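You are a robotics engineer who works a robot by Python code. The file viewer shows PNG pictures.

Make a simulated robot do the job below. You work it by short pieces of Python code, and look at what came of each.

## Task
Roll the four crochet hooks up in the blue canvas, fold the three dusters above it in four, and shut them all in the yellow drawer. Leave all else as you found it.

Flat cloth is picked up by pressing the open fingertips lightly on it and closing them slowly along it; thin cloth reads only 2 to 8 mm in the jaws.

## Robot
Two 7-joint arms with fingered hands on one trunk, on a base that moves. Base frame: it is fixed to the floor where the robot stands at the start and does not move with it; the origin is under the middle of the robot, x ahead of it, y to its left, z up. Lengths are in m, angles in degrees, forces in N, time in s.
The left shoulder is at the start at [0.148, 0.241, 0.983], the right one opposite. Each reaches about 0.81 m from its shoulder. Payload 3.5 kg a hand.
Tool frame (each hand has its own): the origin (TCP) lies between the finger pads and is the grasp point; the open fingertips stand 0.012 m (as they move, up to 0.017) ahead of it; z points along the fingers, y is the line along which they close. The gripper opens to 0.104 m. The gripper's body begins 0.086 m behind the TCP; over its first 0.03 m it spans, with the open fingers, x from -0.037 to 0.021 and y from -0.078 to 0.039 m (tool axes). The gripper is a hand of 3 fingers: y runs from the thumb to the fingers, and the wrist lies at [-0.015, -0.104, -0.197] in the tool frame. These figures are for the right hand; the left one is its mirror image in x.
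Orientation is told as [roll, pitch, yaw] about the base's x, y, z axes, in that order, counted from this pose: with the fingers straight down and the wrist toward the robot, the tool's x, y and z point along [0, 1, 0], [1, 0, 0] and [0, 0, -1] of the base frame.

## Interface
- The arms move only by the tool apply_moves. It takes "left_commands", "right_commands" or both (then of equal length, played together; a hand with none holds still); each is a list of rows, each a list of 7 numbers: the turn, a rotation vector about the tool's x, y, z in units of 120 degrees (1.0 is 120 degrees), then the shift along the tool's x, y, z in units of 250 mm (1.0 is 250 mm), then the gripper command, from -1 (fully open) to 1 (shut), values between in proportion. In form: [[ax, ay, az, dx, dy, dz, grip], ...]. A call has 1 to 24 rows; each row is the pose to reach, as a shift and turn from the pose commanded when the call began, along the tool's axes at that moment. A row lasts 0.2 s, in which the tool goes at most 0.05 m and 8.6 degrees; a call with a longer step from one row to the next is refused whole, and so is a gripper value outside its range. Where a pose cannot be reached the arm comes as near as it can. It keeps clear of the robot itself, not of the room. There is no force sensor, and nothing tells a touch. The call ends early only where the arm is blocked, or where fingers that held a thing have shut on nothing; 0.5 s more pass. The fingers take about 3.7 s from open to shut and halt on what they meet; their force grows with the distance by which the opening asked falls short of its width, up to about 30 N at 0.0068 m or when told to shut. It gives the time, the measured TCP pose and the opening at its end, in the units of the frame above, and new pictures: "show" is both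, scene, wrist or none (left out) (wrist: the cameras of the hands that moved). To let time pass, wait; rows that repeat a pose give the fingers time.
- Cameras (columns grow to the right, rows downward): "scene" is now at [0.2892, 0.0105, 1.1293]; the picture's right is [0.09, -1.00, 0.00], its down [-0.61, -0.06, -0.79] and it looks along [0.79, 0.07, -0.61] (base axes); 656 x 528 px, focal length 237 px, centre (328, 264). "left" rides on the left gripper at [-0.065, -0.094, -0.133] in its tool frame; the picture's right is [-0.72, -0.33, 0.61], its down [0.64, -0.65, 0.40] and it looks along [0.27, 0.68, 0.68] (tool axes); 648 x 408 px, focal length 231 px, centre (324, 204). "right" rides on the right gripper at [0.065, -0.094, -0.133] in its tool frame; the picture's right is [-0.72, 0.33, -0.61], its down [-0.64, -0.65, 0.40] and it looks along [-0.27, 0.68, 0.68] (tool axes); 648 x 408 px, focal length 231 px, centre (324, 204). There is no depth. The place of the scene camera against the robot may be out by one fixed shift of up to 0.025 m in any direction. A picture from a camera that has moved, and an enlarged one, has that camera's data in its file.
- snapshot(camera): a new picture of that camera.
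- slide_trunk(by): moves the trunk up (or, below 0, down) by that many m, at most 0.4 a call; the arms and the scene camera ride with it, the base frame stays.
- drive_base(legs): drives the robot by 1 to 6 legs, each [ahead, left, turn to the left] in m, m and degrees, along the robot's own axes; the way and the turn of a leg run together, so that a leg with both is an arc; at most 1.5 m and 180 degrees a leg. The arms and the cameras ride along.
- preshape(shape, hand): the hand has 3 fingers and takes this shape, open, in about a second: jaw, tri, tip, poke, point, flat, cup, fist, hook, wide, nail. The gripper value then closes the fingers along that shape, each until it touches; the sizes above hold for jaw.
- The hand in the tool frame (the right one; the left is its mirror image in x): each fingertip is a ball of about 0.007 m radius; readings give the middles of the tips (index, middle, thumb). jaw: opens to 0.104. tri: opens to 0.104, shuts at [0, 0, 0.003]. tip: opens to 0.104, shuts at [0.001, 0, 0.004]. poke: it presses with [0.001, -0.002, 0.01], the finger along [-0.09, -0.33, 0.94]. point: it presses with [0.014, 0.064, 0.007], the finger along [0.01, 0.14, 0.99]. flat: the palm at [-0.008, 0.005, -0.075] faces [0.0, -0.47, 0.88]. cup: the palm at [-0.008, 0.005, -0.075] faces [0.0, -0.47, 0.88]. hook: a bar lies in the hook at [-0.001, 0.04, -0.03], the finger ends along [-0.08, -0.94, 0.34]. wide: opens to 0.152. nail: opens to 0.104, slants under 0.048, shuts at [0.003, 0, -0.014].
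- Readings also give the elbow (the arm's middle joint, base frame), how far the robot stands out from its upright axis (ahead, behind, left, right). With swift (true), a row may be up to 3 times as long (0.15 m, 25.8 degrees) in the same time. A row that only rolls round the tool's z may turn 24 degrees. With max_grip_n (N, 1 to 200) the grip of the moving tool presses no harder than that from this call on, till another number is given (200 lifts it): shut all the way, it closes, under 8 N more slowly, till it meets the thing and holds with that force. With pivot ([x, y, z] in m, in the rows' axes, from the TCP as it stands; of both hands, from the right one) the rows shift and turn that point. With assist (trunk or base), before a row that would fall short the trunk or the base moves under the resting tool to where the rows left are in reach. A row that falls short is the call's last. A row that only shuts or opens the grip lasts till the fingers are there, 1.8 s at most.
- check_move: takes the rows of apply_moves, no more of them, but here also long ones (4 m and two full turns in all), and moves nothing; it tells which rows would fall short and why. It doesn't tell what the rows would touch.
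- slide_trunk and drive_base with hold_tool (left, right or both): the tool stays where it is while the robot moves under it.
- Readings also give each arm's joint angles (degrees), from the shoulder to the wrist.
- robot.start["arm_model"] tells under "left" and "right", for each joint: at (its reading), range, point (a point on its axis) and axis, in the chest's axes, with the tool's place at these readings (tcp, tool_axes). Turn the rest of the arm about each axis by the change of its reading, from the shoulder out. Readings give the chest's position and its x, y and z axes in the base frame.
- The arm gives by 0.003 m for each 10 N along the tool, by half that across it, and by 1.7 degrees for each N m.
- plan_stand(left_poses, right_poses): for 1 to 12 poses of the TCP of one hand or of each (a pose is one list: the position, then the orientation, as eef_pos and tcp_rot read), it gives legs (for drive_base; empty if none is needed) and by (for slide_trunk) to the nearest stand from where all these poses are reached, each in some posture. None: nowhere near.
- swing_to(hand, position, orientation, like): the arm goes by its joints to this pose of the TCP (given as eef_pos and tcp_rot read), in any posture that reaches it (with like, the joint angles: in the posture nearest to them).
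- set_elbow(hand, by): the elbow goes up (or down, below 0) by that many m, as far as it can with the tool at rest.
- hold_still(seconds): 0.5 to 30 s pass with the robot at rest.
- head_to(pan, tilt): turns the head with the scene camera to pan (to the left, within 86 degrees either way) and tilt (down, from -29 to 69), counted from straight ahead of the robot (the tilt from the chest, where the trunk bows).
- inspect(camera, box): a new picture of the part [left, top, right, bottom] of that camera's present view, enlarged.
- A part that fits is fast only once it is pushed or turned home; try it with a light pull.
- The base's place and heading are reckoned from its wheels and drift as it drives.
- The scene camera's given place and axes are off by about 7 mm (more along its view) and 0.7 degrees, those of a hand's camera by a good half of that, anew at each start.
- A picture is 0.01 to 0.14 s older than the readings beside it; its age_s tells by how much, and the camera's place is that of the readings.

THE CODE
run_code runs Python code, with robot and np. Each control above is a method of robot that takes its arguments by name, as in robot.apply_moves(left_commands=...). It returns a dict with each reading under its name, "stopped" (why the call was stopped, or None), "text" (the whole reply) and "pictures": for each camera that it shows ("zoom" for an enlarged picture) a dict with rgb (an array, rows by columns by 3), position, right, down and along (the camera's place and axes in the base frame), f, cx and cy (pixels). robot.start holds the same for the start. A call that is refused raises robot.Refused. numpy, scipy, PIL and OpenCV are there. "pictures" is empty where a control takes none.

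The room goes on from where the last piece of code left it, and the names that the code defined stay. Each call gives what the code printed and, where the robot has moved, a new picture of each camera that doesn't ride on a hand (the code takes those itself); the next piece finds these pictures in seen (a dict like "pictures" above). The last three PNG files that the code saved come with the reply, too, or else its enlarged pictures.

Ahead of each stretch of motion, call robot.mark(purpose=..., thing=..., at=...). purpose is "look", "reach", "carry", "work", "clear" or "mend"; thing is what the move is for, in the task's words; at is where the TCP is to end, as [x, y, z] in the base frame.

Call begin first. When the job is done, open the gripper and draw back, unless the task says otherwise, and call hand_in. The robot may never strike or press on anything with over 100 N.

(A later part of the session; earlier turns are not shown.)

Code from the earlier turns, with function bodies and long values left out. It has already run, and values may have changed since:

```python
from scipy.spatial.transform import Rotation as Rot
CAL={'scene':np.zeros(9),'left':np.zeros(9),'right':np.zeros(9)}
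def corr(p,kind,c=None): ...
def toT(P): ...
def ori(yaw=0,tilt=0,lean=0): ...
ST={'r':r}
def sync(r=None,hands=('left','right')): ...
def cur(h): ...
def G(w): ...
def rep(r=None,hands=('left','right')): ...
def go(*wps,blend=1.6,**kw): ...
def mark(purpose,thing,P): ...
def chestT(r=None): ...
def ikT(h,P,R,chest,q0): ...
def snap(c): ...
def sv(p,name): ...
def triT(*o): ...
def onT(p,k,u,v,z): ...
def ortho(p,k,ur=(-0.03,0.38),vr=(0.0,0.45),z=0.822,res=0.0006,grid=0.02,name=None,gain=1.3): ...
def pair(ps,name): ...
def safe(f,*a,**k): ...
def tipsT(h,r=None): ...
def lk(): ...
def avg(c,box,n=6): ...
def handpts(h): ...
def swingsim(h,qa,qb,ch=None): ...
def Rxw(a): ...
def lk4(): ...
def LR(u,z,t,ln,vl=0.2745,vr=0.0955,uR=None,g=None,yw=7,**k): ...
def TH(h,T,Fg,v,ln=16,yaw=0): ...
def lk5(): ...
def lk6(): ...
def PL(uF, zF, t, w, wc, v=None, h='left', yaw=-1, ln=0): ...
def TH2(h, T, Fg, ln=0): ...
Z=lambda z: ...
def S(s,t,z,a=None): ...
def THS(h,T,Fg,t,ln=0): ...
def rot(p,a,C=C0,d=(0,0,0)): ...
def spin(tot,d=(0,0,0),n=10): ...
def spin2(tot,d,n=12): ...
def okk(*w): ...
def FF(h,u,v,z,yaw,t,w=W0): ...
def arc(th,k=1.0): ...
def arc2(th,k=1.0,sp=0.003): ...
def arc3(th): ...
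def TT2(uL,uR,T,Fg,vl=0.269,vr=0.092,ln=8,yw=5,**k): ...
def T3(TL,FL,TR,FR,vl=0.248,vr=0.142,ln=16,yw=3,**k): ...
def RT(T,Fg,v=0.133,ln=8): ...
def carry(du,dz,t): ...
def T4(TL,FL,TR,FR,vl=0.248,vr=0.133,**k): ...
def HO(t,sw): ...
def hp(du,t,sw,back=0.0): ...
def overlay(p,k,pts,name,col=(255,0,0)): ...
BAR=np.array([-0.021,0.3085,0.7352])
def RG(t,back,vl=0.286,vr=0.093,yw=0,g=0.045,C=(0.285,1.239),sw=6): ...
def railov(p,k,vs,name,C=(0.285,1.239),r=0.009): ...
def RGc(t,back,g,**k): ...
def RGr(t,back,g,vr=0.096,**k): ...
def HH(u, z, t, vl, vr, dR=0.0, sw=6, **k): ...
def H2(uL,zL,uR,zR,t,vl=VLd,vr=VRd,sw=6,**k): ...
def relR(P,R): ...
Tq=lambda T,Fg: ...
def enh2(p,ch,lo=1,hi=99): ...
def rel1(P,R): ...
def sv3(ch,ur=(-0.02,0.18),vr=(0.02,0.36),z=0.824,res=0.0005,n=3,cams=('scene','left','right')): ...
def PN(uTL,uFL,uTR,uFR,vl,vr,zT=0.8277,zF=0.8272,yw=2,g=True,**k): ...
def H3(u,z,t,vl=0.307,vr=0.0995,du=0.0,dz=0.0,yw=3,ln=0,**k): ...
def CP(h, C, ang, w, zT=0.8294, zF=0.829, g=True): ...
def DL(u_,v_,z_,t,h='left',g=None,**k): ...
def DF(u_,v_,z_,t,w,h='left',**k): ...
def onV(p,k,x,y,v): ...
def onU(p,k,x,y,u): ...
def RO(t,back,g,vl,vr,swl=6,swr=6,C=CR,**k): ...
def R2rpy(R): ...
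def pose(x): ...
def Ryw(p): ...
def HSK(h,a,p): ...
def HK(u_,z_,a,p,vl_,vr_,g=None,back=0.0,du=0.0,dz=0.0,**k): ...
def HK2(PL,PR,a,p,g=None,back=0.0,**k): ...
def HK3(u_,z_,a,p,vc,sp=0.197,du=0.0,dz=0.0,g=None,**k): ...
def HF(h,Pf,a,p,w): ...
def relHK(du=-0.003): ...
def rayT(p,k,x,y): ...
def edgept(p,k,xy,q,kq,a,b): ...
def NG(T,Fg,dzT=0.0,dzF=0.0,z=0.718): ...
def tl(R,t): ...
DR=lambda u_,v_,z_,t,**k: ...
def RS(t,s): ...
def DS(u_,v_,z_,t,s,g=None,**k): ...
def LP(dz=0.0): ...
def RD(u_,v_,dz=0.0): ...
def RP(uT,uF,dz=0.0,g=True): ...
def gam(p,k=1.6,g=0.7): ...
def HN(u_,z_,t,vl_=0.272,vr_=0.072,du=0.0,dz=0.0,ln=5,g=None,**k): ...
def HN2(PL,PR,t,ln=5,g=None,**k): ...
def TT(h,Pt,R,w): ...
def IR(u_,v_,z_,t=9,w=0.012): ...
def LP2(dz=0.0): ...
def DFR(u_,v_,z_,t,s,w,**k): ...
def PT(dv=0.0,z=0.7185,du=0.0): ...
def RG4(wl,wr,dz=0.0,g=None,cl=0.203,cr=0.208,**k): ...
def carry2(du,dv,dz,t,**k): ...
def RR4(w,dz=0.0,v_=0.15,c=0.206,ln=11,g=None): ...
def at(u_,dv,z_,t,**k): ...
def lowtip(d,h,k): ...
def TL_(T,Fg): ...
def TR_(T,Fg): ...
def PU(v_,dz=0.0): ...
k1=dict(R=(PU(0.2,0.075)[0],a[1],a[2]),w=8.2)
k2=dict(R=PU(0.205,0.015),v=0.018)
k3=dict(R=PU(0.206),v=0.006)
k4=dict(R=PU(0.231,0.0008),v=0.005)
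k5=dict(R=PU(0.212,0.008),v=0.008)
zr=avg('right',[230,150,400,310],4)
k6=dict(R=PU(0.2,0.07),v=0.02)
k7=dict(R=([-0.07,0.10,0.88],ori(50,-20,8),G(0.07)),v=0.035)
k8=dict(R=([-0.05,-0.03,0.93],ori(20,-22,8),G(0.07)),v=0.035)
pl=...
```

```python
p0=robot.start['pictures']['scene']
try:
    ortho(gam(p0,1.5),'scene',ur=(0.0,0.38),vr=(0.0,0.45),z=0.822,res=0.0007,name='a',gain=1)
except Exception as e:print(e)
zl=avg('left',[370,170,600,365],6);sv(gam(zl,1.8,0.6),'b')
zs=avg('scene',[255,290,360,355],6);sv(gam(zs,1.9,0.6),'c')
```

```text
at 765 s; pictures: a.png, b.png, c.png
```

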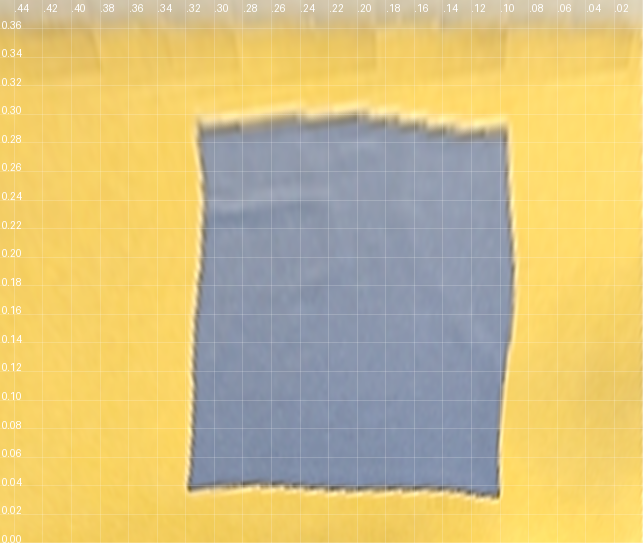

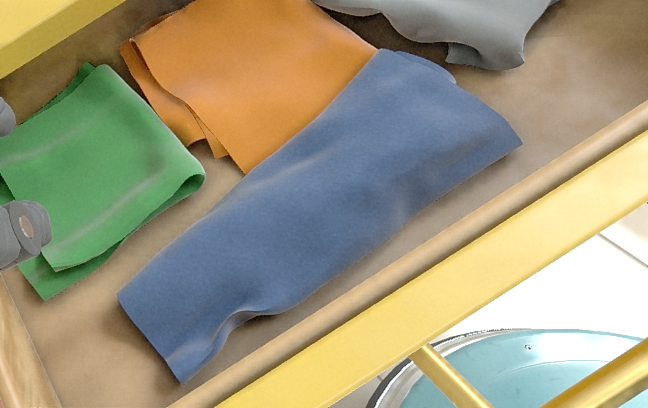

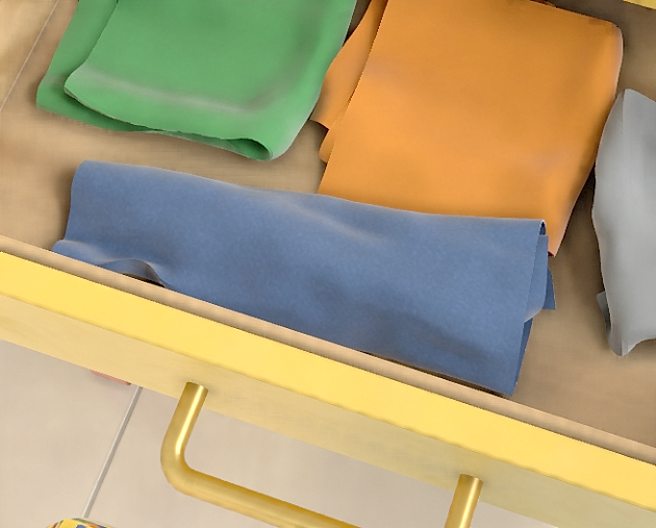

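```python
import inspect as _I
rep()
print(BAR)
```

```text
left T [-0.1003  0.461   0.8651] yaw,tilt,lean [ -5.   -0.1 -18. ] err [-0.3  1.   0.1] w 0.0312 elb [-0.34  0.71  1.22] q [61.5, 82.0, -104.6, 125.4, 9.1, -25.9, 92.1]
right T [-0.0493 -0.0295  0.9304] yaw,tilt,lean [ 19.9 -22.    8. ] err [0.7 0.5 0.4] w 0.0711 elb [-0.33 -0.34  1.18] q [42.1, 74.4, -79.9, 133.6, -13.6, -38.0, 90.7]
[-0.021   0.3085  0.7352]
at 765 s; pictures: none, as the robot has not moved
```

```python
p=snap('scene'); sv(gam(p,1.3,0.8) if False else p,'s0.png')
pl=snap('left'); sv(pl,'l0.png')
print(type(p), p.keys() if isinstance(p,dict) else None)
```

```text
<class 'dict'> dict_keys(['position', 'right', 'down', 'along', 'f', 'cx', 'cy', 'age_s', 'rgb'])
at 765 s; pictures: s0.png.png, l0.png.png
```

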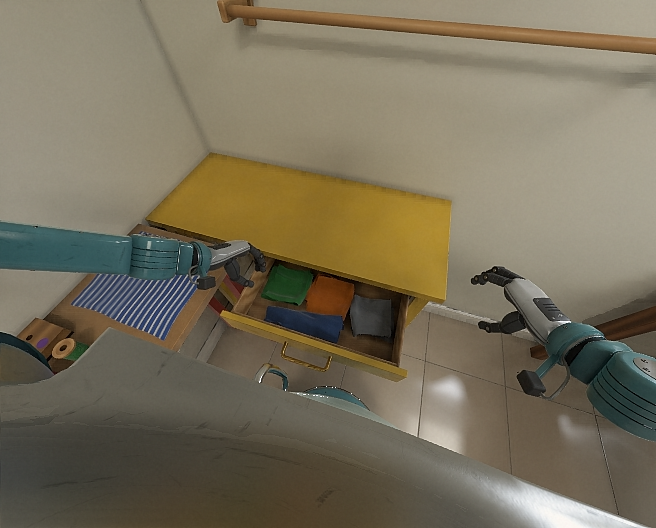

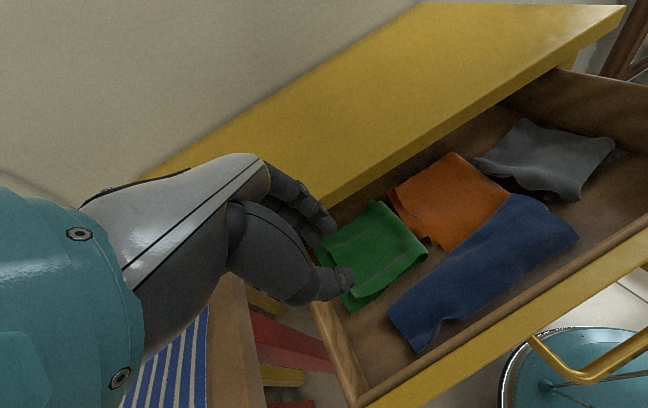

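```python
z1=avg('scene',[210,250,420,390],6); sv(z1,'z1')
z2=avg('left',[360,170,620,380],6); sv(z2,'z2')
z3=avg('left',[490,290,648,408],6); sv(z3,'z3')
print(z1['rgb'].shape,z2['rgb'].shape,z3['rgb'].shape)
```

```text
(528, 656, 3) (408, 648, 3) (408, 648, 3)
at 765 s; pictures: z1.png, z2.png, z3.png
```

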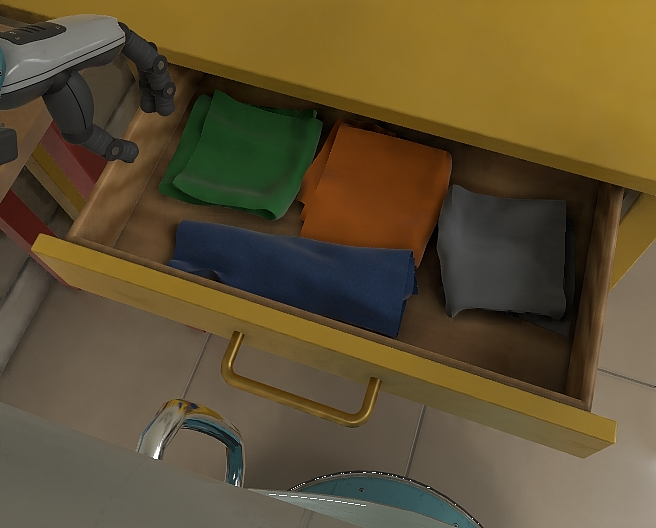

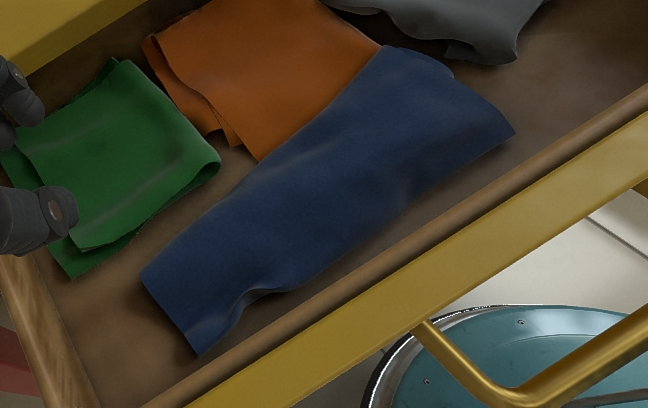

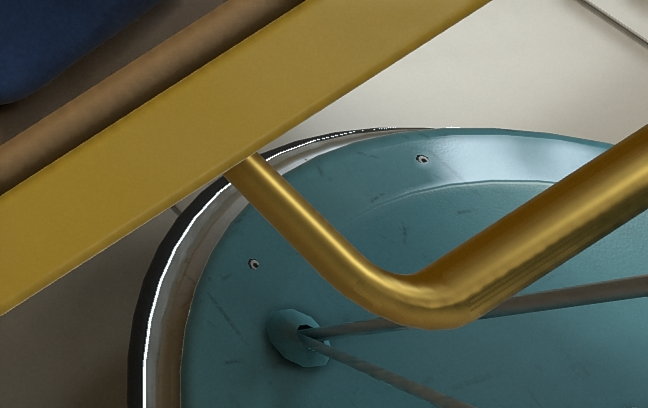

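```python
import dis
print(hp(-0.217,-48,-20,0.0))
print(hp(-0.217,-48,-20,0.05))
print(hp(0,-48,-20,0.0))
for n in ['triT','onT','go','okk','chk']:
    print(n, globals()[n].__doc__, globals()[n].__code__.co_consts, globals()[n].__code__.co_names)
```

```text
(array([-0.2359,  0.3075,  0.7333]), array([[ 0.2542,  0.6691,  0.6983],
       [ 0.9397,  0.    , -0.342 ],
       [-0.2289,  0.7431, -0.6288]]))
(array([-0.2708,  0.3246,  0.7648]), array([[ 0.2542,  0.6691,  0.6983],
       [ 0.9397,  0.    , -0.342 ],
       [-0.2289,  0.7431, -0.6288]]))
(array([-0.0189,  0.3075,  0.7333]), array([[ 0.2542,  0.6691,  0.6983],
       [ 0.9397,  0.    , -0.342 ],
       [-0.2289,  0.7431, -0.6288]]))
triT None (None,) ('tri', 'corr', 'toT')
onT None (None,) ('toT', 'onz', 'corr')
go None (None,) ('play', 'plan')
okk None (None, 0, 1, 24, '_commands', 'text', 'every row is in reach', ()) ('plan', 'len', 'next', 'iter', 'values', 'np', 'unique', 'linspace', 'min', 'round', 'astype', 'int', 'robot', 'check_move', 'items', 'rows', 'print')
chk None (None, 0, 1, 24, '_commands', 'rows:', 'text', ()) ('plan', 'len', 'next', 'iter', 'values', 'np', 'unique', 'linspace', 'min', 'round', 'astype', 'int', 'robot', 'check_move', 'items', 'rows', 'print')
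at 765 s; pictures: none, as the robot has not moved
```

```python
print(CAL.keys())
ks=list(CAL.keys())
```

```text
dict_keys(['scene', 'left', 'right'])
at 765 s; pictures: none, as the robot has not moved
```

```python
# left corner of bar (outer centre of bend)
print(triT((z1,'scene',228,376),(z3,'left',425,300)))
for xy in [(232,378),(295,401),(352,420)]:
    print(xy, onT(z1,'scene',*xy,0.737))
for xy in [(460,293),(640,170)]:
    print(xy, onT(z3,'left',*xy,0.737))
# front panel top corners
for xy in [(31,250),(40,234),(616,421),(614,441)]:
    print(xy, onT(z1,'scene',*xy,0.793))
# table edge
for xy in [(200,52),(400,117),(650,192)]:
    print(xy, onT(z1,'scene',*xy,0.82))
```

```text
(array([-0.2369,  0.3506,  0.7454]), [0.0001, 0.0001])
(232, 378) [-0.2362  0.3488  0.737 ]
(295, 401) [-0.2371  0.2937  0.737 ]
(352, 420) [-0.2367  0.2458  0.737 ]
(460, 293) [-0.24    0.3408  0.737 ]
(640, 170) [-0.2395  0.2913  0.737 ]
(31, 250) [-0.2016  0.5316  0.793 ]
(40, 234) [-0.1873  0.5318  0.793 ]
(616, 421) [-0.1876  0.0608  0.793 ]
(614, 441) [-0.2012  0.0604  0.793 ]
(200, 52) [0.0048 0.4695 0.82  ]
(400, 117) [-0.0066  0.2761  0.82  ]
(650, 192) [-0.0136  0.0637  0.82  ]
at 765 s; pictures: none, as the robot has not moved
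```

```python
BAR=np.array([-0.021,0.303,0.737])
def path(t,sw,du0=-0.2175,w0=0.036):
    P1,R1=hp(du0,t,sw,0.045); P2,R2=hp(du0,t,sw,0.0); P3,_=hp(0.003,t,sw,0)
    Pc,Rc=cur('L')[:2]
    from scipy.spatial.transform import Slerp
    S=Slerp([0,1],Rot.from_matrix([Rc,R1]))
    a=dict(L=(np.array([-0.225,0.385,0.85]),S(0.6).as_matrix(),G(w0)))
    b=dict(L=(P1+np.array([0,0,0.004]),R1,G(w0)))
    c=dict(L=(P2,R2,G(w0)),v=0.02)
    d=dict(L=(P3,R2,G(w0)),v=0.025)
    return a,b,c,d
for t,sw in [(-48,-20),(-48,-35),(-40,-30),(-30,-30)]:
    w=path(t,sw)
    print(t,sw,okk(*w[:3]),okk(*w))
print(ST['r']['text'])
```

```text
Traceback (most recent call last):
  File "code323", line 14, in <module>
    w=path(t,sw)
  File "code323", line 5, in path
    Pc,Rc=cur('L')[:2]
          ~~~^^^^^
  File "code14", line 9, in cur
    P,R=CMD[h];return toT(P),Rz(TF['psi']).T@R
        ~~~^^^
KeyError: 'L'
at 765 s; pictures: none, as the robot has not moved
```

```python
from scipy.spatial.transform import Slerp
def path(t,sw,du0=-0.2175,w0=0.036):
    P1,R1=hp(du0,t,sw,0.045); P2,R2=hp(du0,t,sw,0.0); P3,_=hp(0.003,t,sw,0)
    Pc,Rc=cur('left')[:2]
    S=Slerp([0,1],Rot.from_matrix([Rc,R1]))
    a=dict(L=(np.array([-0.225,0.385,0.85]),S(0.6).as_matrix(),G(w0)))
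    b=dict(L=(P1+np.array([0,0,0.004]),R1,G(w0)))
    c=dict(L=(P2,R2,G(w0)),v=0.02)
    d=dict(L=(P3,R2,G(w0)),v=0.025)
    return a,b,c,d
for t,sw in [(-48,-20),(-48,-35),(-40,-30),(-30,-30)]:
    w=path(t,sw)
    print(t,sw,okk(*w[:3]),okk(*w))
print(ST['r']['text'])
```

```text
11 left hand would fall short: row 11 (row 11: the arm would meet the robot's body; short by 0.005 m and 0.0 degrees; the last pose is in reach with the trunk moved by -0.05 m; with assist the robot looks for a place from which the rows are in reach)
left fingertips at the last pose, as now bent (base frame): [[0.405, 0.096, 0.75], [0.411, 0.111, 0.746], [0.376, 0.105, 0.717]]
-48 -20 False True
-48 -35 True True
-40 -30 True True
-30 -30 True True
clock: 764.6
left_eef_pos: [0.5387, 0.2503, 0.8651]
left_tcp_rot: [-18.0, -0.1, -9.9]
left_width: 0.0312
left_shape: jaw
left_fingertips: [[-0.0062, 0.0217, 0.0044], [0.0104, 0.0218, 0.0042], [-0.0001, -0.0225, 0.0017]]
left_joint angles: [61.5, 82.0, -104.6, 125.4, 9.1, -25.9, 92.1]
left_elbow: [0.319, 0.524, 1.217]
right_eef_pos: [0.5476, -0.2428, 0.9304]
right_tcp_rot: [8.6, -21.8, 11.8]
right_width: 0.0711
right_shape: jaw
right_fingertips: [[0.0057, 0.0426, 0.0039], [-0.0107, 0.0415, 0.0036], [0.0002, -0.0436, 0.0026]]
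right_joint angles: [42.1, 74.4, -79.9, 133.6, -13.6, -38.0, 90.7]
right_elbow: [0.243, -0.532, 1.178]
right joints allow a turn about the tool's z of: [110.0, -300.0]
trunk travel left (down, up): [-0.357, 0.397]
robot x, y, heading: [0.1685, -0.0004, -5.0]
stands out: [0.46, 0.24, 0.6, 0.59]
chest position: [0.1989, -0.0032, 1.2631]
chest axes: [[0.9926, -0.0853, -0.0862], [0.0857, 0.9963, 0.0], [0.0859, -0.0074, 0.9963]]
head pan, tilt: [18.0, 57.9]
at 765 s; pictures: scene
```

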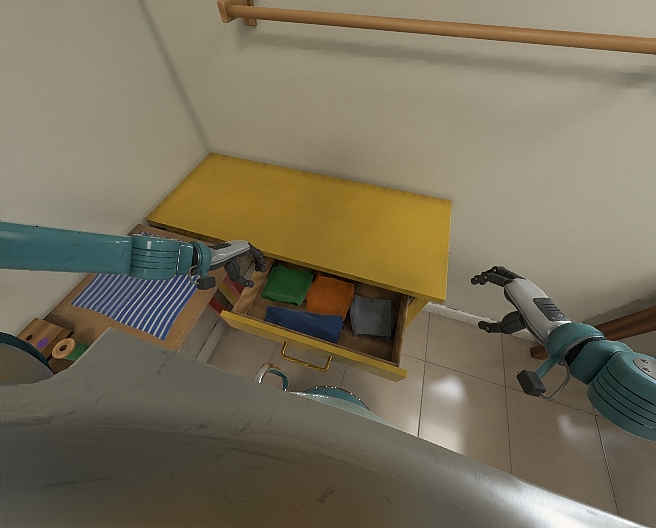

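```python
p=snap('scene'); pl=snap('left')
z4=avg('scene',[0,200,260,400],4); sv(z4,'z4')
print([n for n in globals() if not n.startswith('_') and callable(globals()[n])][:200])
am=robot.start['arm_model']['left']
print(am)
```

```text
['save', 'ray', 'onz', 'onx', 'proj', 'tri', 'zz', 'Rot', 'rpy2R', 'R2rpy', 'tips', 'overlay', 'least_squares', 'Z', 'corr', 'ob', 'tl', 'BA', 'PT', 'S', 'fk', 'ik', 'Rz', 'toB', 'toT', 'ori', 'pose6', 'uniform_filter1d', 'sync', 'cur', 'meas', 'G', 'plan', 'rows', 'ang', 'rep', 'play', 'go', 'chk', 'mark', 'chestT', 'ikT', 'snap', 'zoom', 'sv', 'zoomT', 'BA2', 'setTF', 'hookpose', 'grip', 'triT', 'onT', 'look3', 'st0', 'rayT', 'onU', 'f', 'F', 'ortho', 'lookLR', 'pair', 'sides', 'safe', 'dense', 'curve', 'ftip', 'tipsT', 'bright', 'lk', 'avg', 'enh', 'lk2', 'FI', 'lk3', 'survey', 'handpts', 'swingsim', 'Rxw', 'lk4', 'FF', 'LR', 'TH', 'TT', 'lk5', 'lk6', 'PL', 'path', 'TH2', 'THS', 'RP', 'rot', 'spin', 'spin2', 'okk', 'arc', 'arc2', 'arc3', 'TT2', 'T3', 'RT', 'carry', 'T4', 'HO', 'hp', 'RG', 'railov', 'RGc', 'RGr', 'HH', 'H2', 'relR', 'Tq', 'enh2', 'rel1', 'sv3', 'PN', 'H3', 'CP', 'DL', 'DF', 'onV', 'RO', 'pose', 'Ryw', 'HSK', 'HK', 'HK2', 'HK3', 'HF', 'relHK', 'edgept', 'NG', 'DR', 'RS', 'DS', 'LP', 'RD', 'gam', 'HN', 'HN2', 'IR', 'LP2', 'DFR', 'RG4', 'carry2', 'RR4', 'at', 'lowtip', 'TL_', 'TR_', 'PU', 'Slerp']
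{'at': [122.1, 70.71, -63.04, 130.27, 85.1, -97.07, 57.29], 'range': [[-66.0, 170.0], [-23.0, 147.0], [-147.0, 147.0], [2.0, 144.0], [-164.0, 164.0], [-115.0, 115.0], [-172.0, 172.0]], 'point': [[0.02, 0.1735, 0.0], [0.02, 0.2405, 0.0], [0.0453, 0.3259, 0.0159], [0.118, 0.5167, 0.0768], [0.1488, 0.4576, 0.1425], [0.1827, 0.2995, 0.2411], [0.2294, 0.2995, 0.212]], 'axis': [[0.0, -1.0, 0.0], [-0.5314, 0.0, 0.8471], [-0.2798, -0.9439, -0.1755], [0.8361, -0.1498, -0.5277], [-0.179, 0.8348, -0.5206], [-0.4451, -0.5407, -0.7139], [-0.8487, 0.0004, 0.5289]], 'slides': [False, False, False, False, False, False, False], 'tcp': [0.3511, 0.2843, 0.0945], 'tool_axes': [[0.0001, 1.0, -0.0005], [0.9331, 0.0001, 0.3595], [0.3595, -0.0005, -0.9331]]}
at 765 s; pictures: z4.png
```

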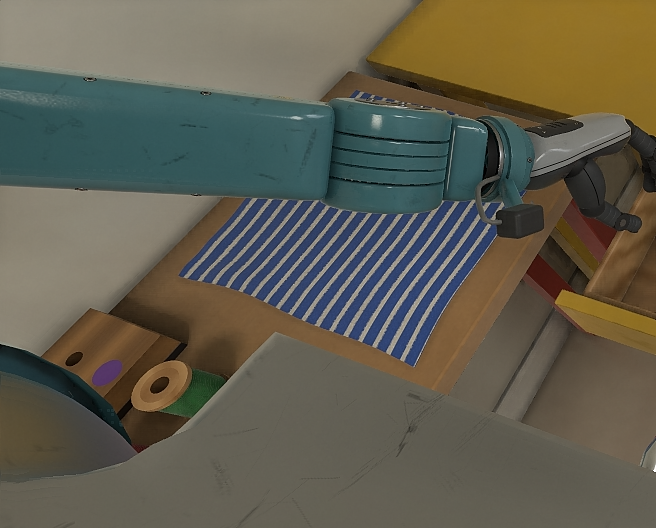

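```python
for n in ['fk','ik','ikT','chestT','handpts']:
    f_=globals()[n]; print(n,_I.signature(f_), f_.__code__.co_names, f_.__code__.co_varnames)
for z in [0.76,0.8,0.84]:
    print(z,[onT(z4,'scene',*xy,z) for xy in [(450,395),(560,210),(350,72),(160,385),(95,310)]])
print(triT((z4,'scene',415,366),(pl,'left',200,408)))
```

```text
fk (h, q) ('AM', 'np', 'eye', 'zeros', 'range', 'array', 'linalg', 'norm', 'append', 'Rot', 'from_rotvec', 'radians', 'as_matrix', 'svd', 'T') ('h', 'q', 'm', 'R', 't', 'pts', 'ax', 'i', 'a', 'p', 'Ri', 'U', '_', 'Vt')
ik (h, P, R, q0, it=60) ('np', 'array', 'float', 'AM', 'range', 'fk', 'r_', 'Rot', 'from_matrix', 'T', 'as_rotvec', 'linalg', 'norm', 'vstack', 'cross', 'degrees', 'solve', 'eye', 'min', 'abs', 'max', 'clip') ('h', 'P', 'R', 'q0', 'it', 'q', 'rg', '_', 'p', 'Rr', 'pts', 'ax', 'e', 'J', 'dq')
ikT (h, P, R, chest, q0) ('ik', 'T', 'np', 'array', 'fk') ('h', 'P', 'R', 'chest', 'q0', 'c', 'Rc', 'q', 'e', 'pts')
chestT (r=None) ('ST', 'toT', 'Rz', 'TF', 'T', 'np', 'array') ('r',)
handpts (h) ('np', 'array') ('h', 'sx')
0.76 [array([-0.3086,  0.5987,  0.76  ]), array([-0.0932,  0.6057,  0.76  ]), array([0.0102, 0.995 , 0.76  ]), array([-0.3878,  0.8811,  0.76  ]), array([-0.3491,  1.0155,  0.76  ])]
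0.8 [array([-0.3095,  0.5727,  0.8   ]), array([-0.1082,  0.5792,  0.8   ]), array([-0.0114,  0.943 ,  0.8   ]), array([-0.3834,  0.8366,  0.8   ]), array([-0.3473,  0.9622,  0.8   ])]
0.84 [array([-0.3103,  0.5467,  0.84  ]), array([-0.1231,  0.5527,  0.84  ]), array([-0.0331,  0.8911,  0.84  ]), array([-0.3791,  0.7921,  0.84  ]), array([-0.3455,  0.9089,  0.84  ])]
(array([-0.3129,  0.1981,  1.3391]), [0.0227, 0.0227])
at 765 s; pictures: none, as the robot has not moved
```

```python
ch=chestT()
q=np.array([61.5,82.0,-104.6,125.4,9.1,-25.9,92.1])
def sim(t,sw):
    w=path(t,sw); qq=q.copy()
    Pc,Rc=cur('left')
    prev=(Pc,Rc)
    for k in w:
        P,R,_=k['L']
        S=Slerp([0,1],Rot.from_matrix([prev[1],R]))
        for s in np.linspace(0.2,1,5):
            o=ikT('left',prev[0]+(P-prev[0])*s,S(s).as_matrix(),ch,qq)
            qq=o[0]
        prev=(P,R)
        print(np.round(P,3),np.round(qq,0),[np.round(x,3) for x in o[1:]])
for t,sw in [(-48,-30),(-42,-27)]:
    print(t,sw,okk(*path(t,sw)[:3])); sim(t,sw)
```

```text
-48 -30 True
[-0.225  0.385  0.85 ] [  24.   71. -111.  126.  -83.  -65.  144.] [np.float64(0.0), array([[-0.397,  0.353,  1.261],
       [-0.397,  0.42 ,  1.261],
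       [-0.388,  0.505,  1.233],
       [-0.367,  0.696,  1.14 ],
       [-0.374,  0.642,  1.064],
       [-0.394,  0.49 ,  0.952],
       [-0.347,  0.469,  0.933]])]
[-0.266  0.324  0.765] [  11.   40. -110.   84. -100.  -89.  155.] [np.float64(0.0), array([[-0.397,  0.353,  1.261],
       [-0.397,  0.42 ,  1.261],
       [-0.39 ,  0.479,  1.193],
       [-0.383,  0.595,  1.015],
       [-0.404,  0.558,  0.932],
       [-0.457,  0.436,  0.797],
       [-0.406,  0.414,  0.796]])]
[-0.237  0.302  0.735] [  12.   34. -109.   75.  -98.  -86.  159.] [np.float64(0.0), array([[-0.397,  0.353,  1.261],
       [-0.397,  0.42 ,  1.261],
       [-0.388,  0.47 ,  1.187],
       [-0.373,  0.564,  0.996],
       [-0.387,  0.53 ,  0.91 ],
       [-0.428,  0.413,  0.767],
       [-0.377,  0.391,  0.766]])]
[-0.016  0.302  0.735] [  32.   28. -103.   61.  -90.  -66.  171.] [np.float64(0.014), array([[-0.397,  0.353,  1.261],
       [-0.397,  0.42 ,  1.261],
       [-0.36 ,  0.462,  1.19 ],
       [-0.275,  0.536,  1.01 ],
       [-0.246,  0.513,  0.923],
       [-0.207,  0.413,  0.767],
       [-0.157,  0.391,  0.766]])]
-42 -27 True
[-0.225  0.385  0.85 ] [  25.   71. -111.  129.  -77.  -64.  140.] [np.float64(0.0), array([[-0.397,  0.353,  1.261],
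       [-0.397,  0.42 ,  1.261],
       [-0.387,  0.506,  1.234],
       [-0.365,  0.697,  1.144],
       [-0.372,  0.64 ,  1.071],
       [-0.39 ,  0.484,  0.965],
       [-0.343,  0.464,  0.942]])]
[-0.264  0.322  0.769] [  12.   43. -111.   93.  -94.  -85.  149.] [np.float64(0.0), array([[-0.397,  0.353,  1.261],
       [-0.397,  0.42 ,  1.261],
       [-0.389,  0.482,  1.196],
       [-0.378,  0.607,  1.023],
       [-0.401,  0.561,  0.945],
       [-0.454,  0.425,  0.824],
       [-0.403,  0.405,  0.818]])]
[-0.237  0.302  0.735] [  13.   36. -109.   83.  -91.  -83.  153.] [np.float64(0.0), array([[-0.397,  0.353,  1.261],
       [-0.397,  0.42 ,  1.261],
       [-0.386,  0.473,  1.189],
       [-0.368,  0.577,  1.004],
       [-0.384,  0.535,  0.921],
       [-0.427,  0.405,  0.791],
       [-0.377,  0.385,  0.784]])]
[-0.016  0.302  0.735] [  34.   31. -102.   70.  -82.  -60.  165.] [np.float64(0.0), array([[-0.397,  0.353,  1.261],
       [-0.397,  0.42 ,  1.261],
       [-0.36 ,  0.467,  1.194],
       [-0.271,  0.552,  1.02 ],
       [-0.243,  0.52 ,  0.936],
       [-0.207,  0.405,  0.791],
       [-0.156,  0.385,  0.784]])]
at 765 s; pictures: scene
```

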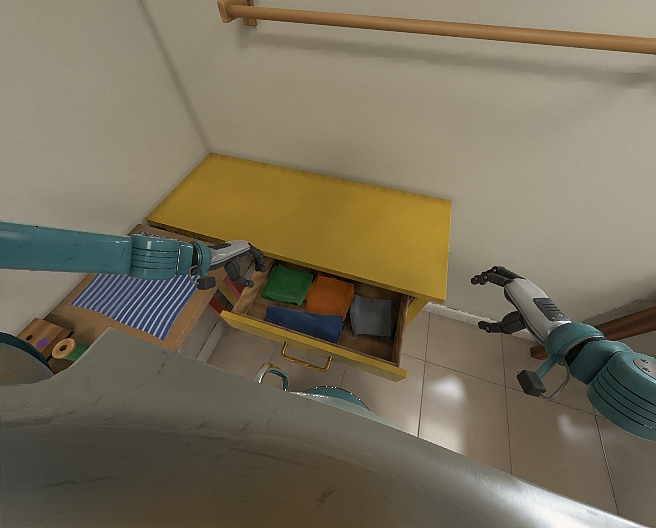

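```python
print(handpts('left'))
za=avg('scene',[205,230,285,300],4); sv(gam(za,1.5,0.7),'za') 
zb=avg('left',[200,130,400,320],4); sv(gam(zb,1.5,0.7),'zb')
```

```text
[[ 0.     0.06   0.01 ]
 [ 0.    -0.06   0.01 ]
 [-0.065 -0.094 -0.133]
 [ 0.     0.045 -0.08 ]
 [ 0.015 -0.104 -0.197]]
at 765 s; pictures: za.png, zb.png
```

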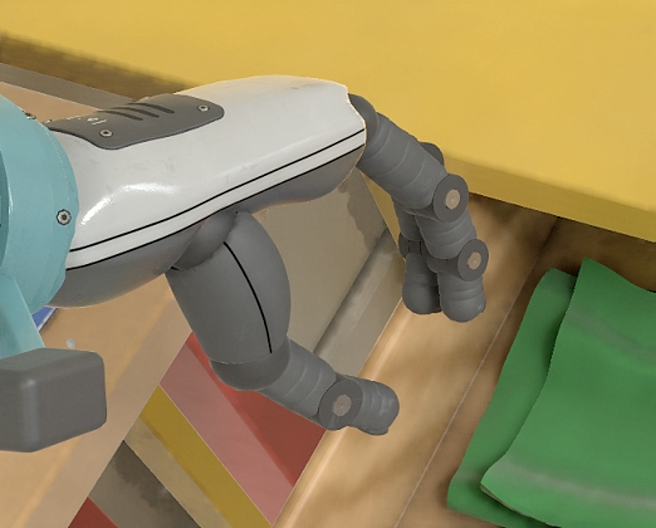

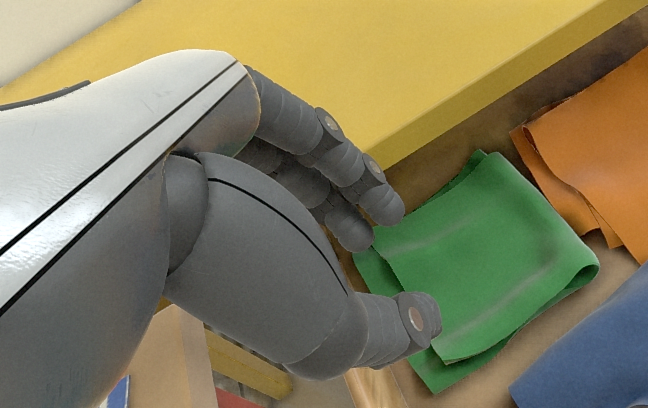

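```python
Pc,Rc=cur('left')
pts={}
for n,a,b in [('PIP',(452,199),(331,124)),('DIP',(474,260),(374,167)),('thumbIP',(343,405),(416,319))]:
    X,e=triT((za,'scene',*a),(zb,'left',*b)); pts[n]=Rc.T@(X-Pc); print(n,X,e,pts[n])
def clr(t,sw,dz=0):
    P,R=hp(0.0,t,sw,0)
    out=[]
    for n in ['PIP','DIP']:
        for x in [-0.015,0.02]:
            X=P+R@np.array([x,pts[n][1],pts[n][2]])
            du=max(0-X[0],0); dzz=max(0.79-X[2],X[2]-0.82,0)
            out.append((n,x,np.round(X[[0,2]],3).tolist(),round(float(min(np.hypot(du,dzz),0.011-X[0])-0.009),4)))
    return out
for t,sw in [(-48,-20),(-48,-30),(-42,-27),(-55,-30)]:
    print(t,sw,clr(t,sw))
```

```text
PIP [-0.0647  0.4528  0.9029] [0.0, 0.0] [-0.0156  0.0358 -0.0347]
DIP [-0.0713  0.448   0.8789] [0.0, 0.0] [-0.0133  0.0296 -0.0103]
thumbIP [-0.1336  0.4614  0.8825] [0.0002, 0.0002] [-0.0069 -0.0336 -0.0162]
-48 -20 [('PIP', -0.015, [-0.023, 0.787], 0.0142), ('PIP', 0.02, [-0.014, 0.779], 0.0089), ('DIP', -0.015, [-0.01, 0.767], 0.0121), ('DIP', 0.02, [-0.001, 0.759], 0.0032)]
-48 -30 [('PIP', -0.015, [-0.023, 0.787], 0.0142), ('PIP', 0.02, [-0.01, 0.775], 0.0088), ('DIP', -0.015, [-0.011, 0.768], 0.0135), ('DIP', 0.02, [0.002, 0.757], 0.0005)]
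-42 -27 [('PIP', -0.015, [-0.018, 0.787], 0.0091), ('PIP', 0.02, [-0.007, 0.775], 0.0074), ('DIP', -0.015, [-0.008, 0.767], 0.0099), ('DIP', 0.02, [0.003, 0.755], -0.0007)]
-55 -30 [('PIP', -0.015, [-0.029, 0.786], 0.0203), ('PIP', 0.02, [-0.015, 0.776], 0.0111), ('DIP', -0.015, [-0.015, 0.769], 0.0168), ('DIP', 0.02, [-0.001, 0.759], 0.003)]
at 765 s; pictures: none, as the robot has not moved
```

```python
t_,sw_=-48,-28
BAR=np.array([-0.022,0.303,0.738])
w=path(t_,sw_,w0=0.034)
print(okk(*w[:2]),okk(*w[:3]),okk(*w))
if okk(*w[:3]):
    mark('reach','handle of the yellow drawer',w[2]['L'][0])
    safe(go,w[0],w[1])
    rep()
    pl=snap('left'); sv(pl,'l0')
    z1=avg('scene',[210,270,420,420],4); sv(z1,'z1')
```

```text
True True True
rows 9 clock 766.8
left T [-0.2674  0.323   0.7666] yaw,tilt,lean [-21.9 -51.8 -18.4] err [-0.3  0.2 -0.2] w 0.0346 elb [-0.39  0.6   1.01] q [8.2, 40.5, -107.3, 85.2, -101.1, -88.4, 152.6]
left T [-0.2674  0.323   0.7666] yaw,tilt,lean [-21.9 -51.8 -18.4] err [-0.3  0.2 -0.2] w 0.0346 elb [-0.39  0.6   1.01] q [8.2, 40.5, -107.3, 85.2, -101.1, -88.4, 152.6]
right T [-0.0492 -0.029   0.9304] yaw,tilt,lean [ 20. -22.   8.] err [0.8 1.  0.4] w 0.0711 elb [-0.33 -0.34  1.18] q [42.2, 74.3, -80.0, 133.6, -13.5, -38.0, 90.6]
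at 767 s; pictures: scene, l0.png, z1.png
```

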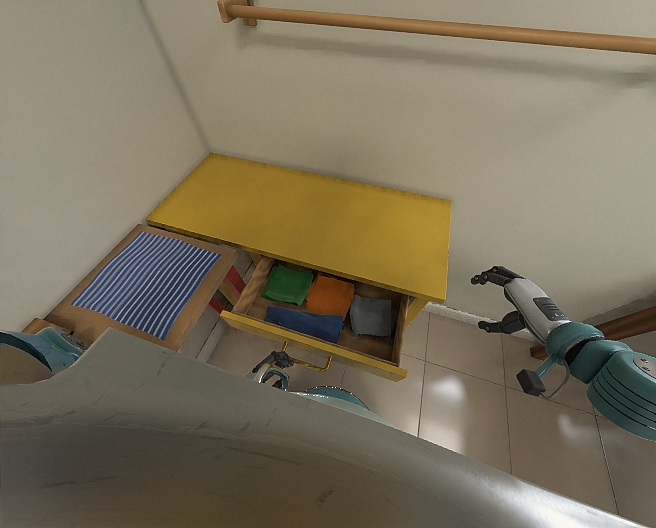

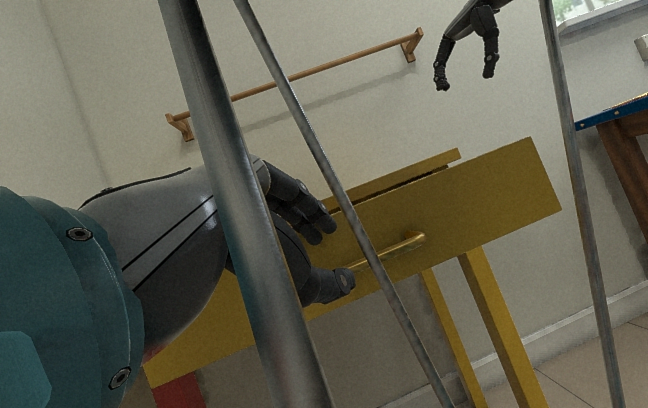

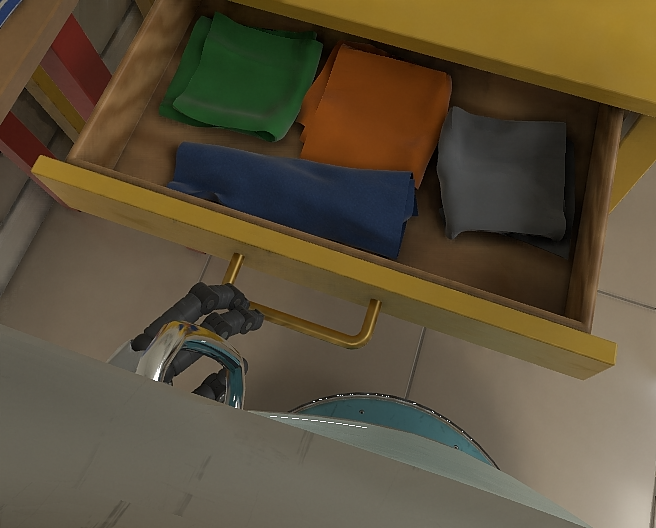

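```python
def planeT(p,k,a,b):
    q_=corr(p,k)
    def r(xy):
        d=np.array(q_['along'])+np.array(q_['right'])*(xy[0]-q_['cx'])/q_['f']+np.array(q_['down'])*(xy[1]-q_['cy'])/q_['f']
        o=np.array(q_['position'])
        return toT(o), toT(o+d)-toT(o)
    o,d1=r(a); _,d2=r(b)
    n=np.cross(d1,d2); n/=np.linalg.norm(n)
    return o,n
sv(gam(z3,1.3,0.8),'z3')
la=avg('left',[100,0,648,408],4); sv(gam(la,1.4,0.7),'la')
pr=snap('right'); sv(pr,'pr')
old={'A':planeT(z3,'left',(305,332),(648,288)),'B':planeT(z3,'left',(305,338),(470,408))}
new={'thick':planeT(pl,'left',(180,0),(307,408)),'thin':planeT(pl,'left',(241,0),(450,408)),'third':planeT(pl,'left',(546,0),(616,408))}
print('cam',new['thick'][0])
for a,(o1,n1) in old.items():
    for b,(o2,n2) in new.items():
        out=[]
        for z in [0.25,0.5,0.8,1.0]:
            X=np.linalg.solve(np.array([n1,n2,[0,0,1]]),[n1@o1,n2@o2,z]); out.append(np.round(X,3).tolist())
        print(a,b,out)
for z in [0.2,0.25,0.3]: print('hub',onT(z3,'left',300,333,z))
```

```text
cam [-0.4472  0.3292  0.7976]
A thick [[-0.229, 0.419, 0.25], [-0.228, 0.403, 0.5], [-0.227, 0.383, 0.8], [-0.227, 0.37, 1.0]]
A thin [[-0.287, 0.25, 0.25], [-0.273, 0.272, 0.5], [-0.257, 0.297, 0.8], [-0.246, 0.314, 1.0]]
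A third [[-0.284, 0.259, 0.25], [-0.295, 0.207, 0.5], [-0.308, 0.145, 0.8], [-0.317, 0.104, 1.0]]
B thick [[0.005, 0.477, 0.25], [-0.106, 0.433, 0.5], [-0.239, 0.38, 0.8], [-0.328, 0.345, 1.0]]
B thin [[-0.284, 0.25, 0.25], [-0.305, 0.277, 0.5], [-0.329, 0.309, 0.8], [-0.346, 0.331, 1.0]]
B third [[-0.28, 0.253, 0.25], [-0.332, 0.256, 0.5], [-0.394, 0.258, 0.8], [-0.436, 0.26, 1.0]]
hub [-0.2949  0.231   0.2   ]
hub [-0.289   0.2443  0.25  ]
hub [-0.2832  0.2576  0.3   ]
at 767 s; pictures: z3.png, la.png, pr.png
```

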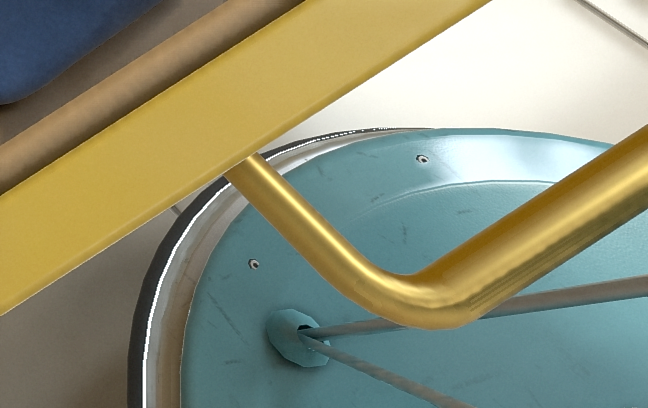

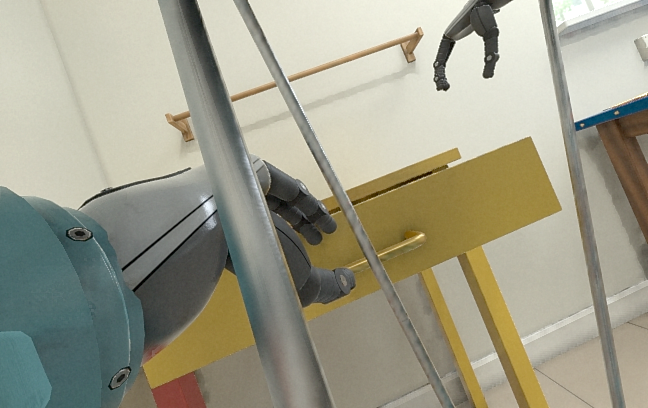

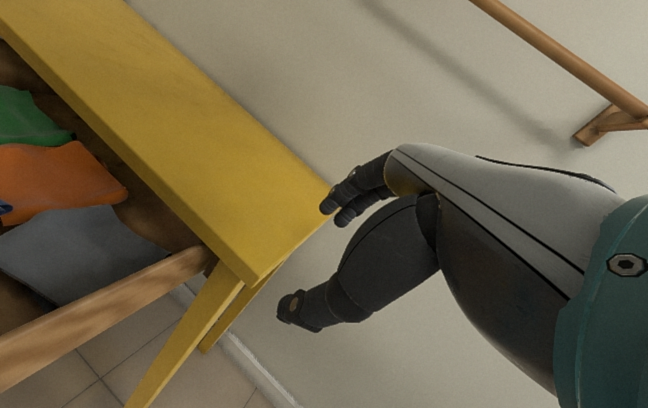

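```python
mark('reach','handle of the yellow drawer',w[2]['L'][0])
r=robot.drive_base(legs=[[0.0,-0.12,0.0]],hold_tool='left')
ST['r']=r; sync()
print(r['stopped']); print(r['text'][:400]); rep()
print(chestT()[0])
pl=snap('left'); sv(pl,'l0')
```

```text
None
clock: 769.9
left_eef_pos: [0.3598, 0.1241, 0.7669]
left_tcp_rot: [-28.0, -48.0, -5.0]
left_width: 0.0346
left_shape: jaw
left_fingertips: [[-0.0062, 0.0235, 0.0038], [0.0116, 0.0244, 0.0036], [0.0001, -0.0243, 0.0016]]
left_joint angles: [9.4, 52.3, -109.6, 79.5, -103.4, -93.6, 168.9]
left_elbow: [0.254, 0.332, 1.056]
right_eef_pos: [0.537, -0.3654, 0.9304]
right_tcp_rot: [8.6, -21.8, 12.0]
right
left T [-0.2678  0.32    0.7669] yaw,tilt,lean [-21.7 -51.5 -18.3] err [0. 0. 0.] w 0.0346 elb [-0.39  0.52  1.06] q [9.4, 52.3, -109.6, 79.5, -103.4, -93.6, 168.9]
right T [-0.0494 -0.1526  0.9304] yaw,tilt,lean [ 20.1 -22.    8. ] err [0. 0. 0.] w 0.0711 elb [-0.33 -0.47  1.18] q [42.1, 74.3, -80.0, 133.5, -13.6, -37.9, 90.6]
[-0.4174  0.0558  1.2634]
at 770 s; pictures: scene, l0.png
```

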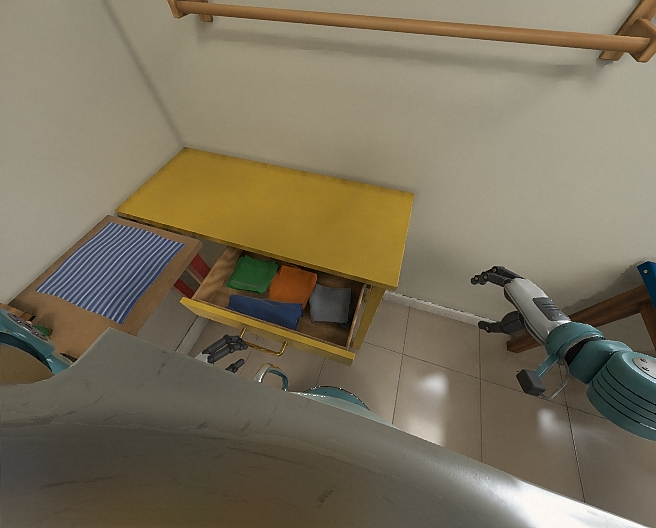

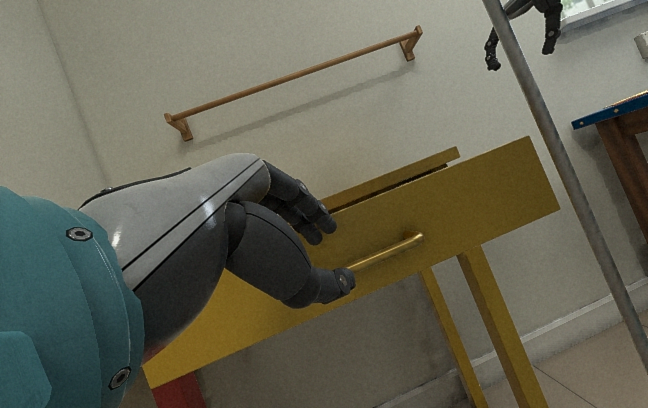

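```python
zs=avg('scene',[190,290,310,386],4); sv(gam(zs,1.3,0.8),'zs')
zl=avg('left',[290,190,450,300],4); sv(gam(zl,1.5,0.7),'zl')
for t,sw in [(-48,-28),(-48,-22),(-45,-20),(-42,-20),(-48,-15)]:
    P2,R2=hp(-0.2165,t,sw,0.0); P3,_=hp(0.004,t,sw,0)
    c=dict(L=(P2,R2,G(0.034)),v=0.02); d=dict(L=(P3,R2,G(0.034)),v=0.025)
    print(t,sw,okk(c),okk(c,d))
    qq=np.array([9.4,52.3,-109.6,79.5,-103.4,-93.6,168.9]); ch=chestT()
    for P in (P2,P3):
        o=ikT('left',P,R2,ch,qq); qq=o[0]; print('   ',np.round(qq),round(float(o[1]),4))
```

```text
13 left hand would fall short: row 5, 6, 7, 8, 9, 10, 11, 12, 13 (row 5: joint 7 at its end (1 is at the shoulder); short by 0.007 m and 0.0 degrees; another posture of the arm reaches the last pose; with assist the robot looks for a place from which the rows are in reach)
left fingertips at the last pose, as now bent (base frame): [[0.625, 0.075, 0.754], [0.632, 0.09, 0.748], [0.594, 0.084, 0.717]]
-48 -28 True False
    [  13.   46. -110.   71. -100.  -91.  171.] 0.0042
    [  36.   38. -112.   58.  -91.  -72.  171.] 0.0833
13 left hand would fall short: row 11, 12, 13 (row 11: joint 7 at its end (1 is at the shoulder); short by 0.012 m and 0.0 degrees; another posture of the arm reaches the last pose; with assist the robot looks for a place from which the rows are in reach)
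left fingertips at the last pose, as now bent (base frame): [[0.626, 0.076, 0.753], [0.632, 0.091, 0.749], [0.594, 0.085, 0.717]]
-48 -22 True False
    [  10.   46. -106.   75.  -97.  -91.  165.] 0.0
    [  31.   40. -102.   63.  -90.  -67.  171.] 0.0288
-45 -20 True True
    [  10.   48. -106.   80.  -95.  -88.  161.] 0.0001
    [  31.   42. -100.   68.  -88.  -63.  171.] 0.0024
-42 -20 True True
    [  11.   50. -106.   84.  -93.  -85.  160.] 0.0001
    [  32.   44. -100.   72.  -86.  -60.  170.] 0.0
-48 -15 True True
    [   8.   45. -104.   78.  -93.  -92.  156.] 0.0
    [ 29.  40. -98.  68. -85. -67. 165.] 0.0
at 770 s; pictures: scene, zs.png, zl.png
```

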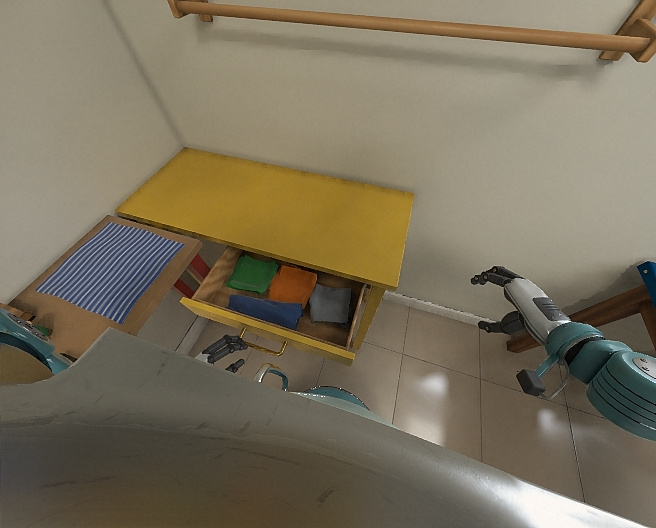

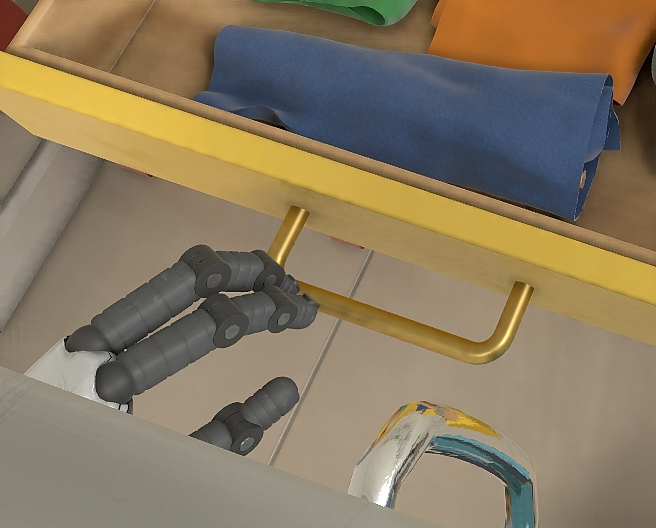

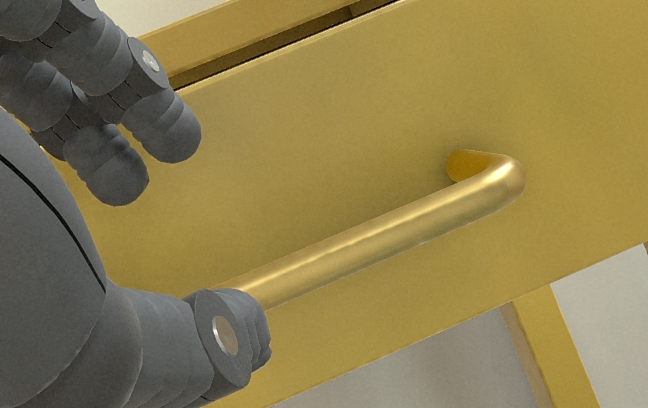

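```python
print('root',triT((zs,'scene',523,286),(zl,'left',462,166)))
print('bend',triT((zs,'scene',484,351),(zl,'left',505,179)))
for xy in [(340,307),(450,345)]:
    print(onT(zs,'scene',*xy,0.738))
for xy in [(290,279),(470,201)]:
    print(onU(zl,'left',*xy,-0.238))
zr=avg('scene',[275,290,320,340],6); sv(gam(zr,1.6,0.65),'zr')
```

```text
root (array([-0.203 ,  0.2348,  0.7399]), [0.0004, 0.0004])
bend (array([-0.2365,  0.2393,  0.7411]), [0.0013, 0.0013])
[-0.2378  0.3149  0.738 ]
[-0.2378  0.2576  0.738 ]
[-0.238   0.2983  0.7391]
[-0.238   0.249   0.7393]
at 770 s; pictures: zr.png
```

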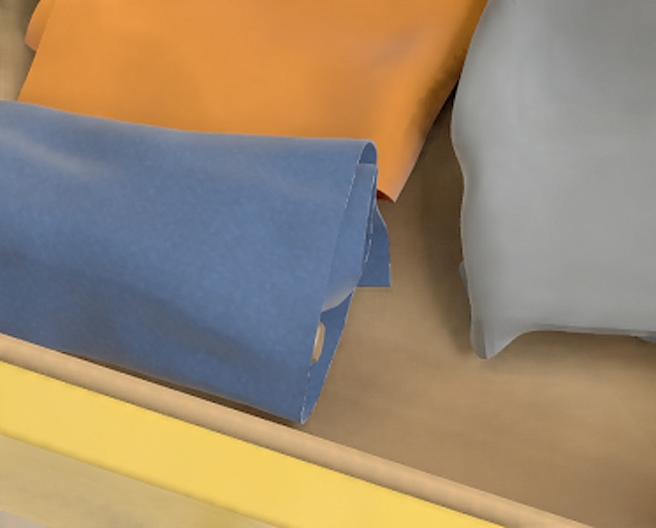

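```python
t_,sw_=-46,-16
BAR=np.array([-0.0215,0.298,0.739]); du0=-0.2165
P2,R2=hp(du0,t_,sw_,0.0); P3,_=hp(-0.012,t_,sw_,0); P4,_=hp(0.004,t_,sw_,0)
a=dict(L=(P2,R2,G(0.032)),v=0.016)
b=dict(L=(P2,R2,1.0),gv=0.2)
c=dict(L=(P3,R2,1.0),v=0.02)
d=dict(L=(P4,R2,1.0),v=0.006)
ok=okk(a,c,d); print(ok)
if ok:
    mark('reach','handle of the yellow drawer',P2)
    safe(go,a,b)
    wd=ST['r']['left_width']; print('width',wd)
    if 0.005<wd<0.02 and not ST['r']['stopped']:
        mark('work','yellow drawer',P4)
        safe(go,c,d)
    rep()
    pl=snap('left'); sv(gam(pl,1.4,0.75),'l0')
    zs=avg('scene',[180,210,420,350],4); sv(gam(zs,1.3,0.8),'zs')
```

```text
True
rows 8 clock 773.1
left T [-0.2329  0.2976  0.7326] yaw,tilt,lean [-11.6 -46.8 -11.2] err [ 3.   0.4 -4.4] w 0.0057 elb [-0.39  0.49  1.03] q [8.9, 45.9, -104.3, 80.0, -92.6, -88.7, 156.6]
width 0.0057
rows 15 clock 776.6
left T [-0.0237  0.2941  0.7308] yaw,tilt,lean [-12.  -47.  -11.2] err [-8.3 -3.1 -6.2] w 0.0061 elb [-0.3   0.47  1.03] q [28.4, 40.7, -97.1, 69.4, -85.6, -64.7, 164.5]
left T [-0.0237  0.2941  0.7308] yaw,tilt,lean [-12.  -47.  -11.2] err [-8.3 -3.1 -6.2] w 0.0061 elb [-0.3   0.47  1.03] q [28.4, 40.7, -97.1, 69.4, -85.6, -64.7, 164.5]
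right T [-0.0496 -0.1528  0.9305] yaw,tilt,lean [ 20.1 -22.    8. ] err [-0.2 -0.2  0.1] w 0.0711 elb [-0.33 -0.47  1.18] q [42.2, 74.4, -79.9, 133.6, -13.5, -38.0, 90.6]
at 777 s; pictures: scene, l0.png, zs.png
```

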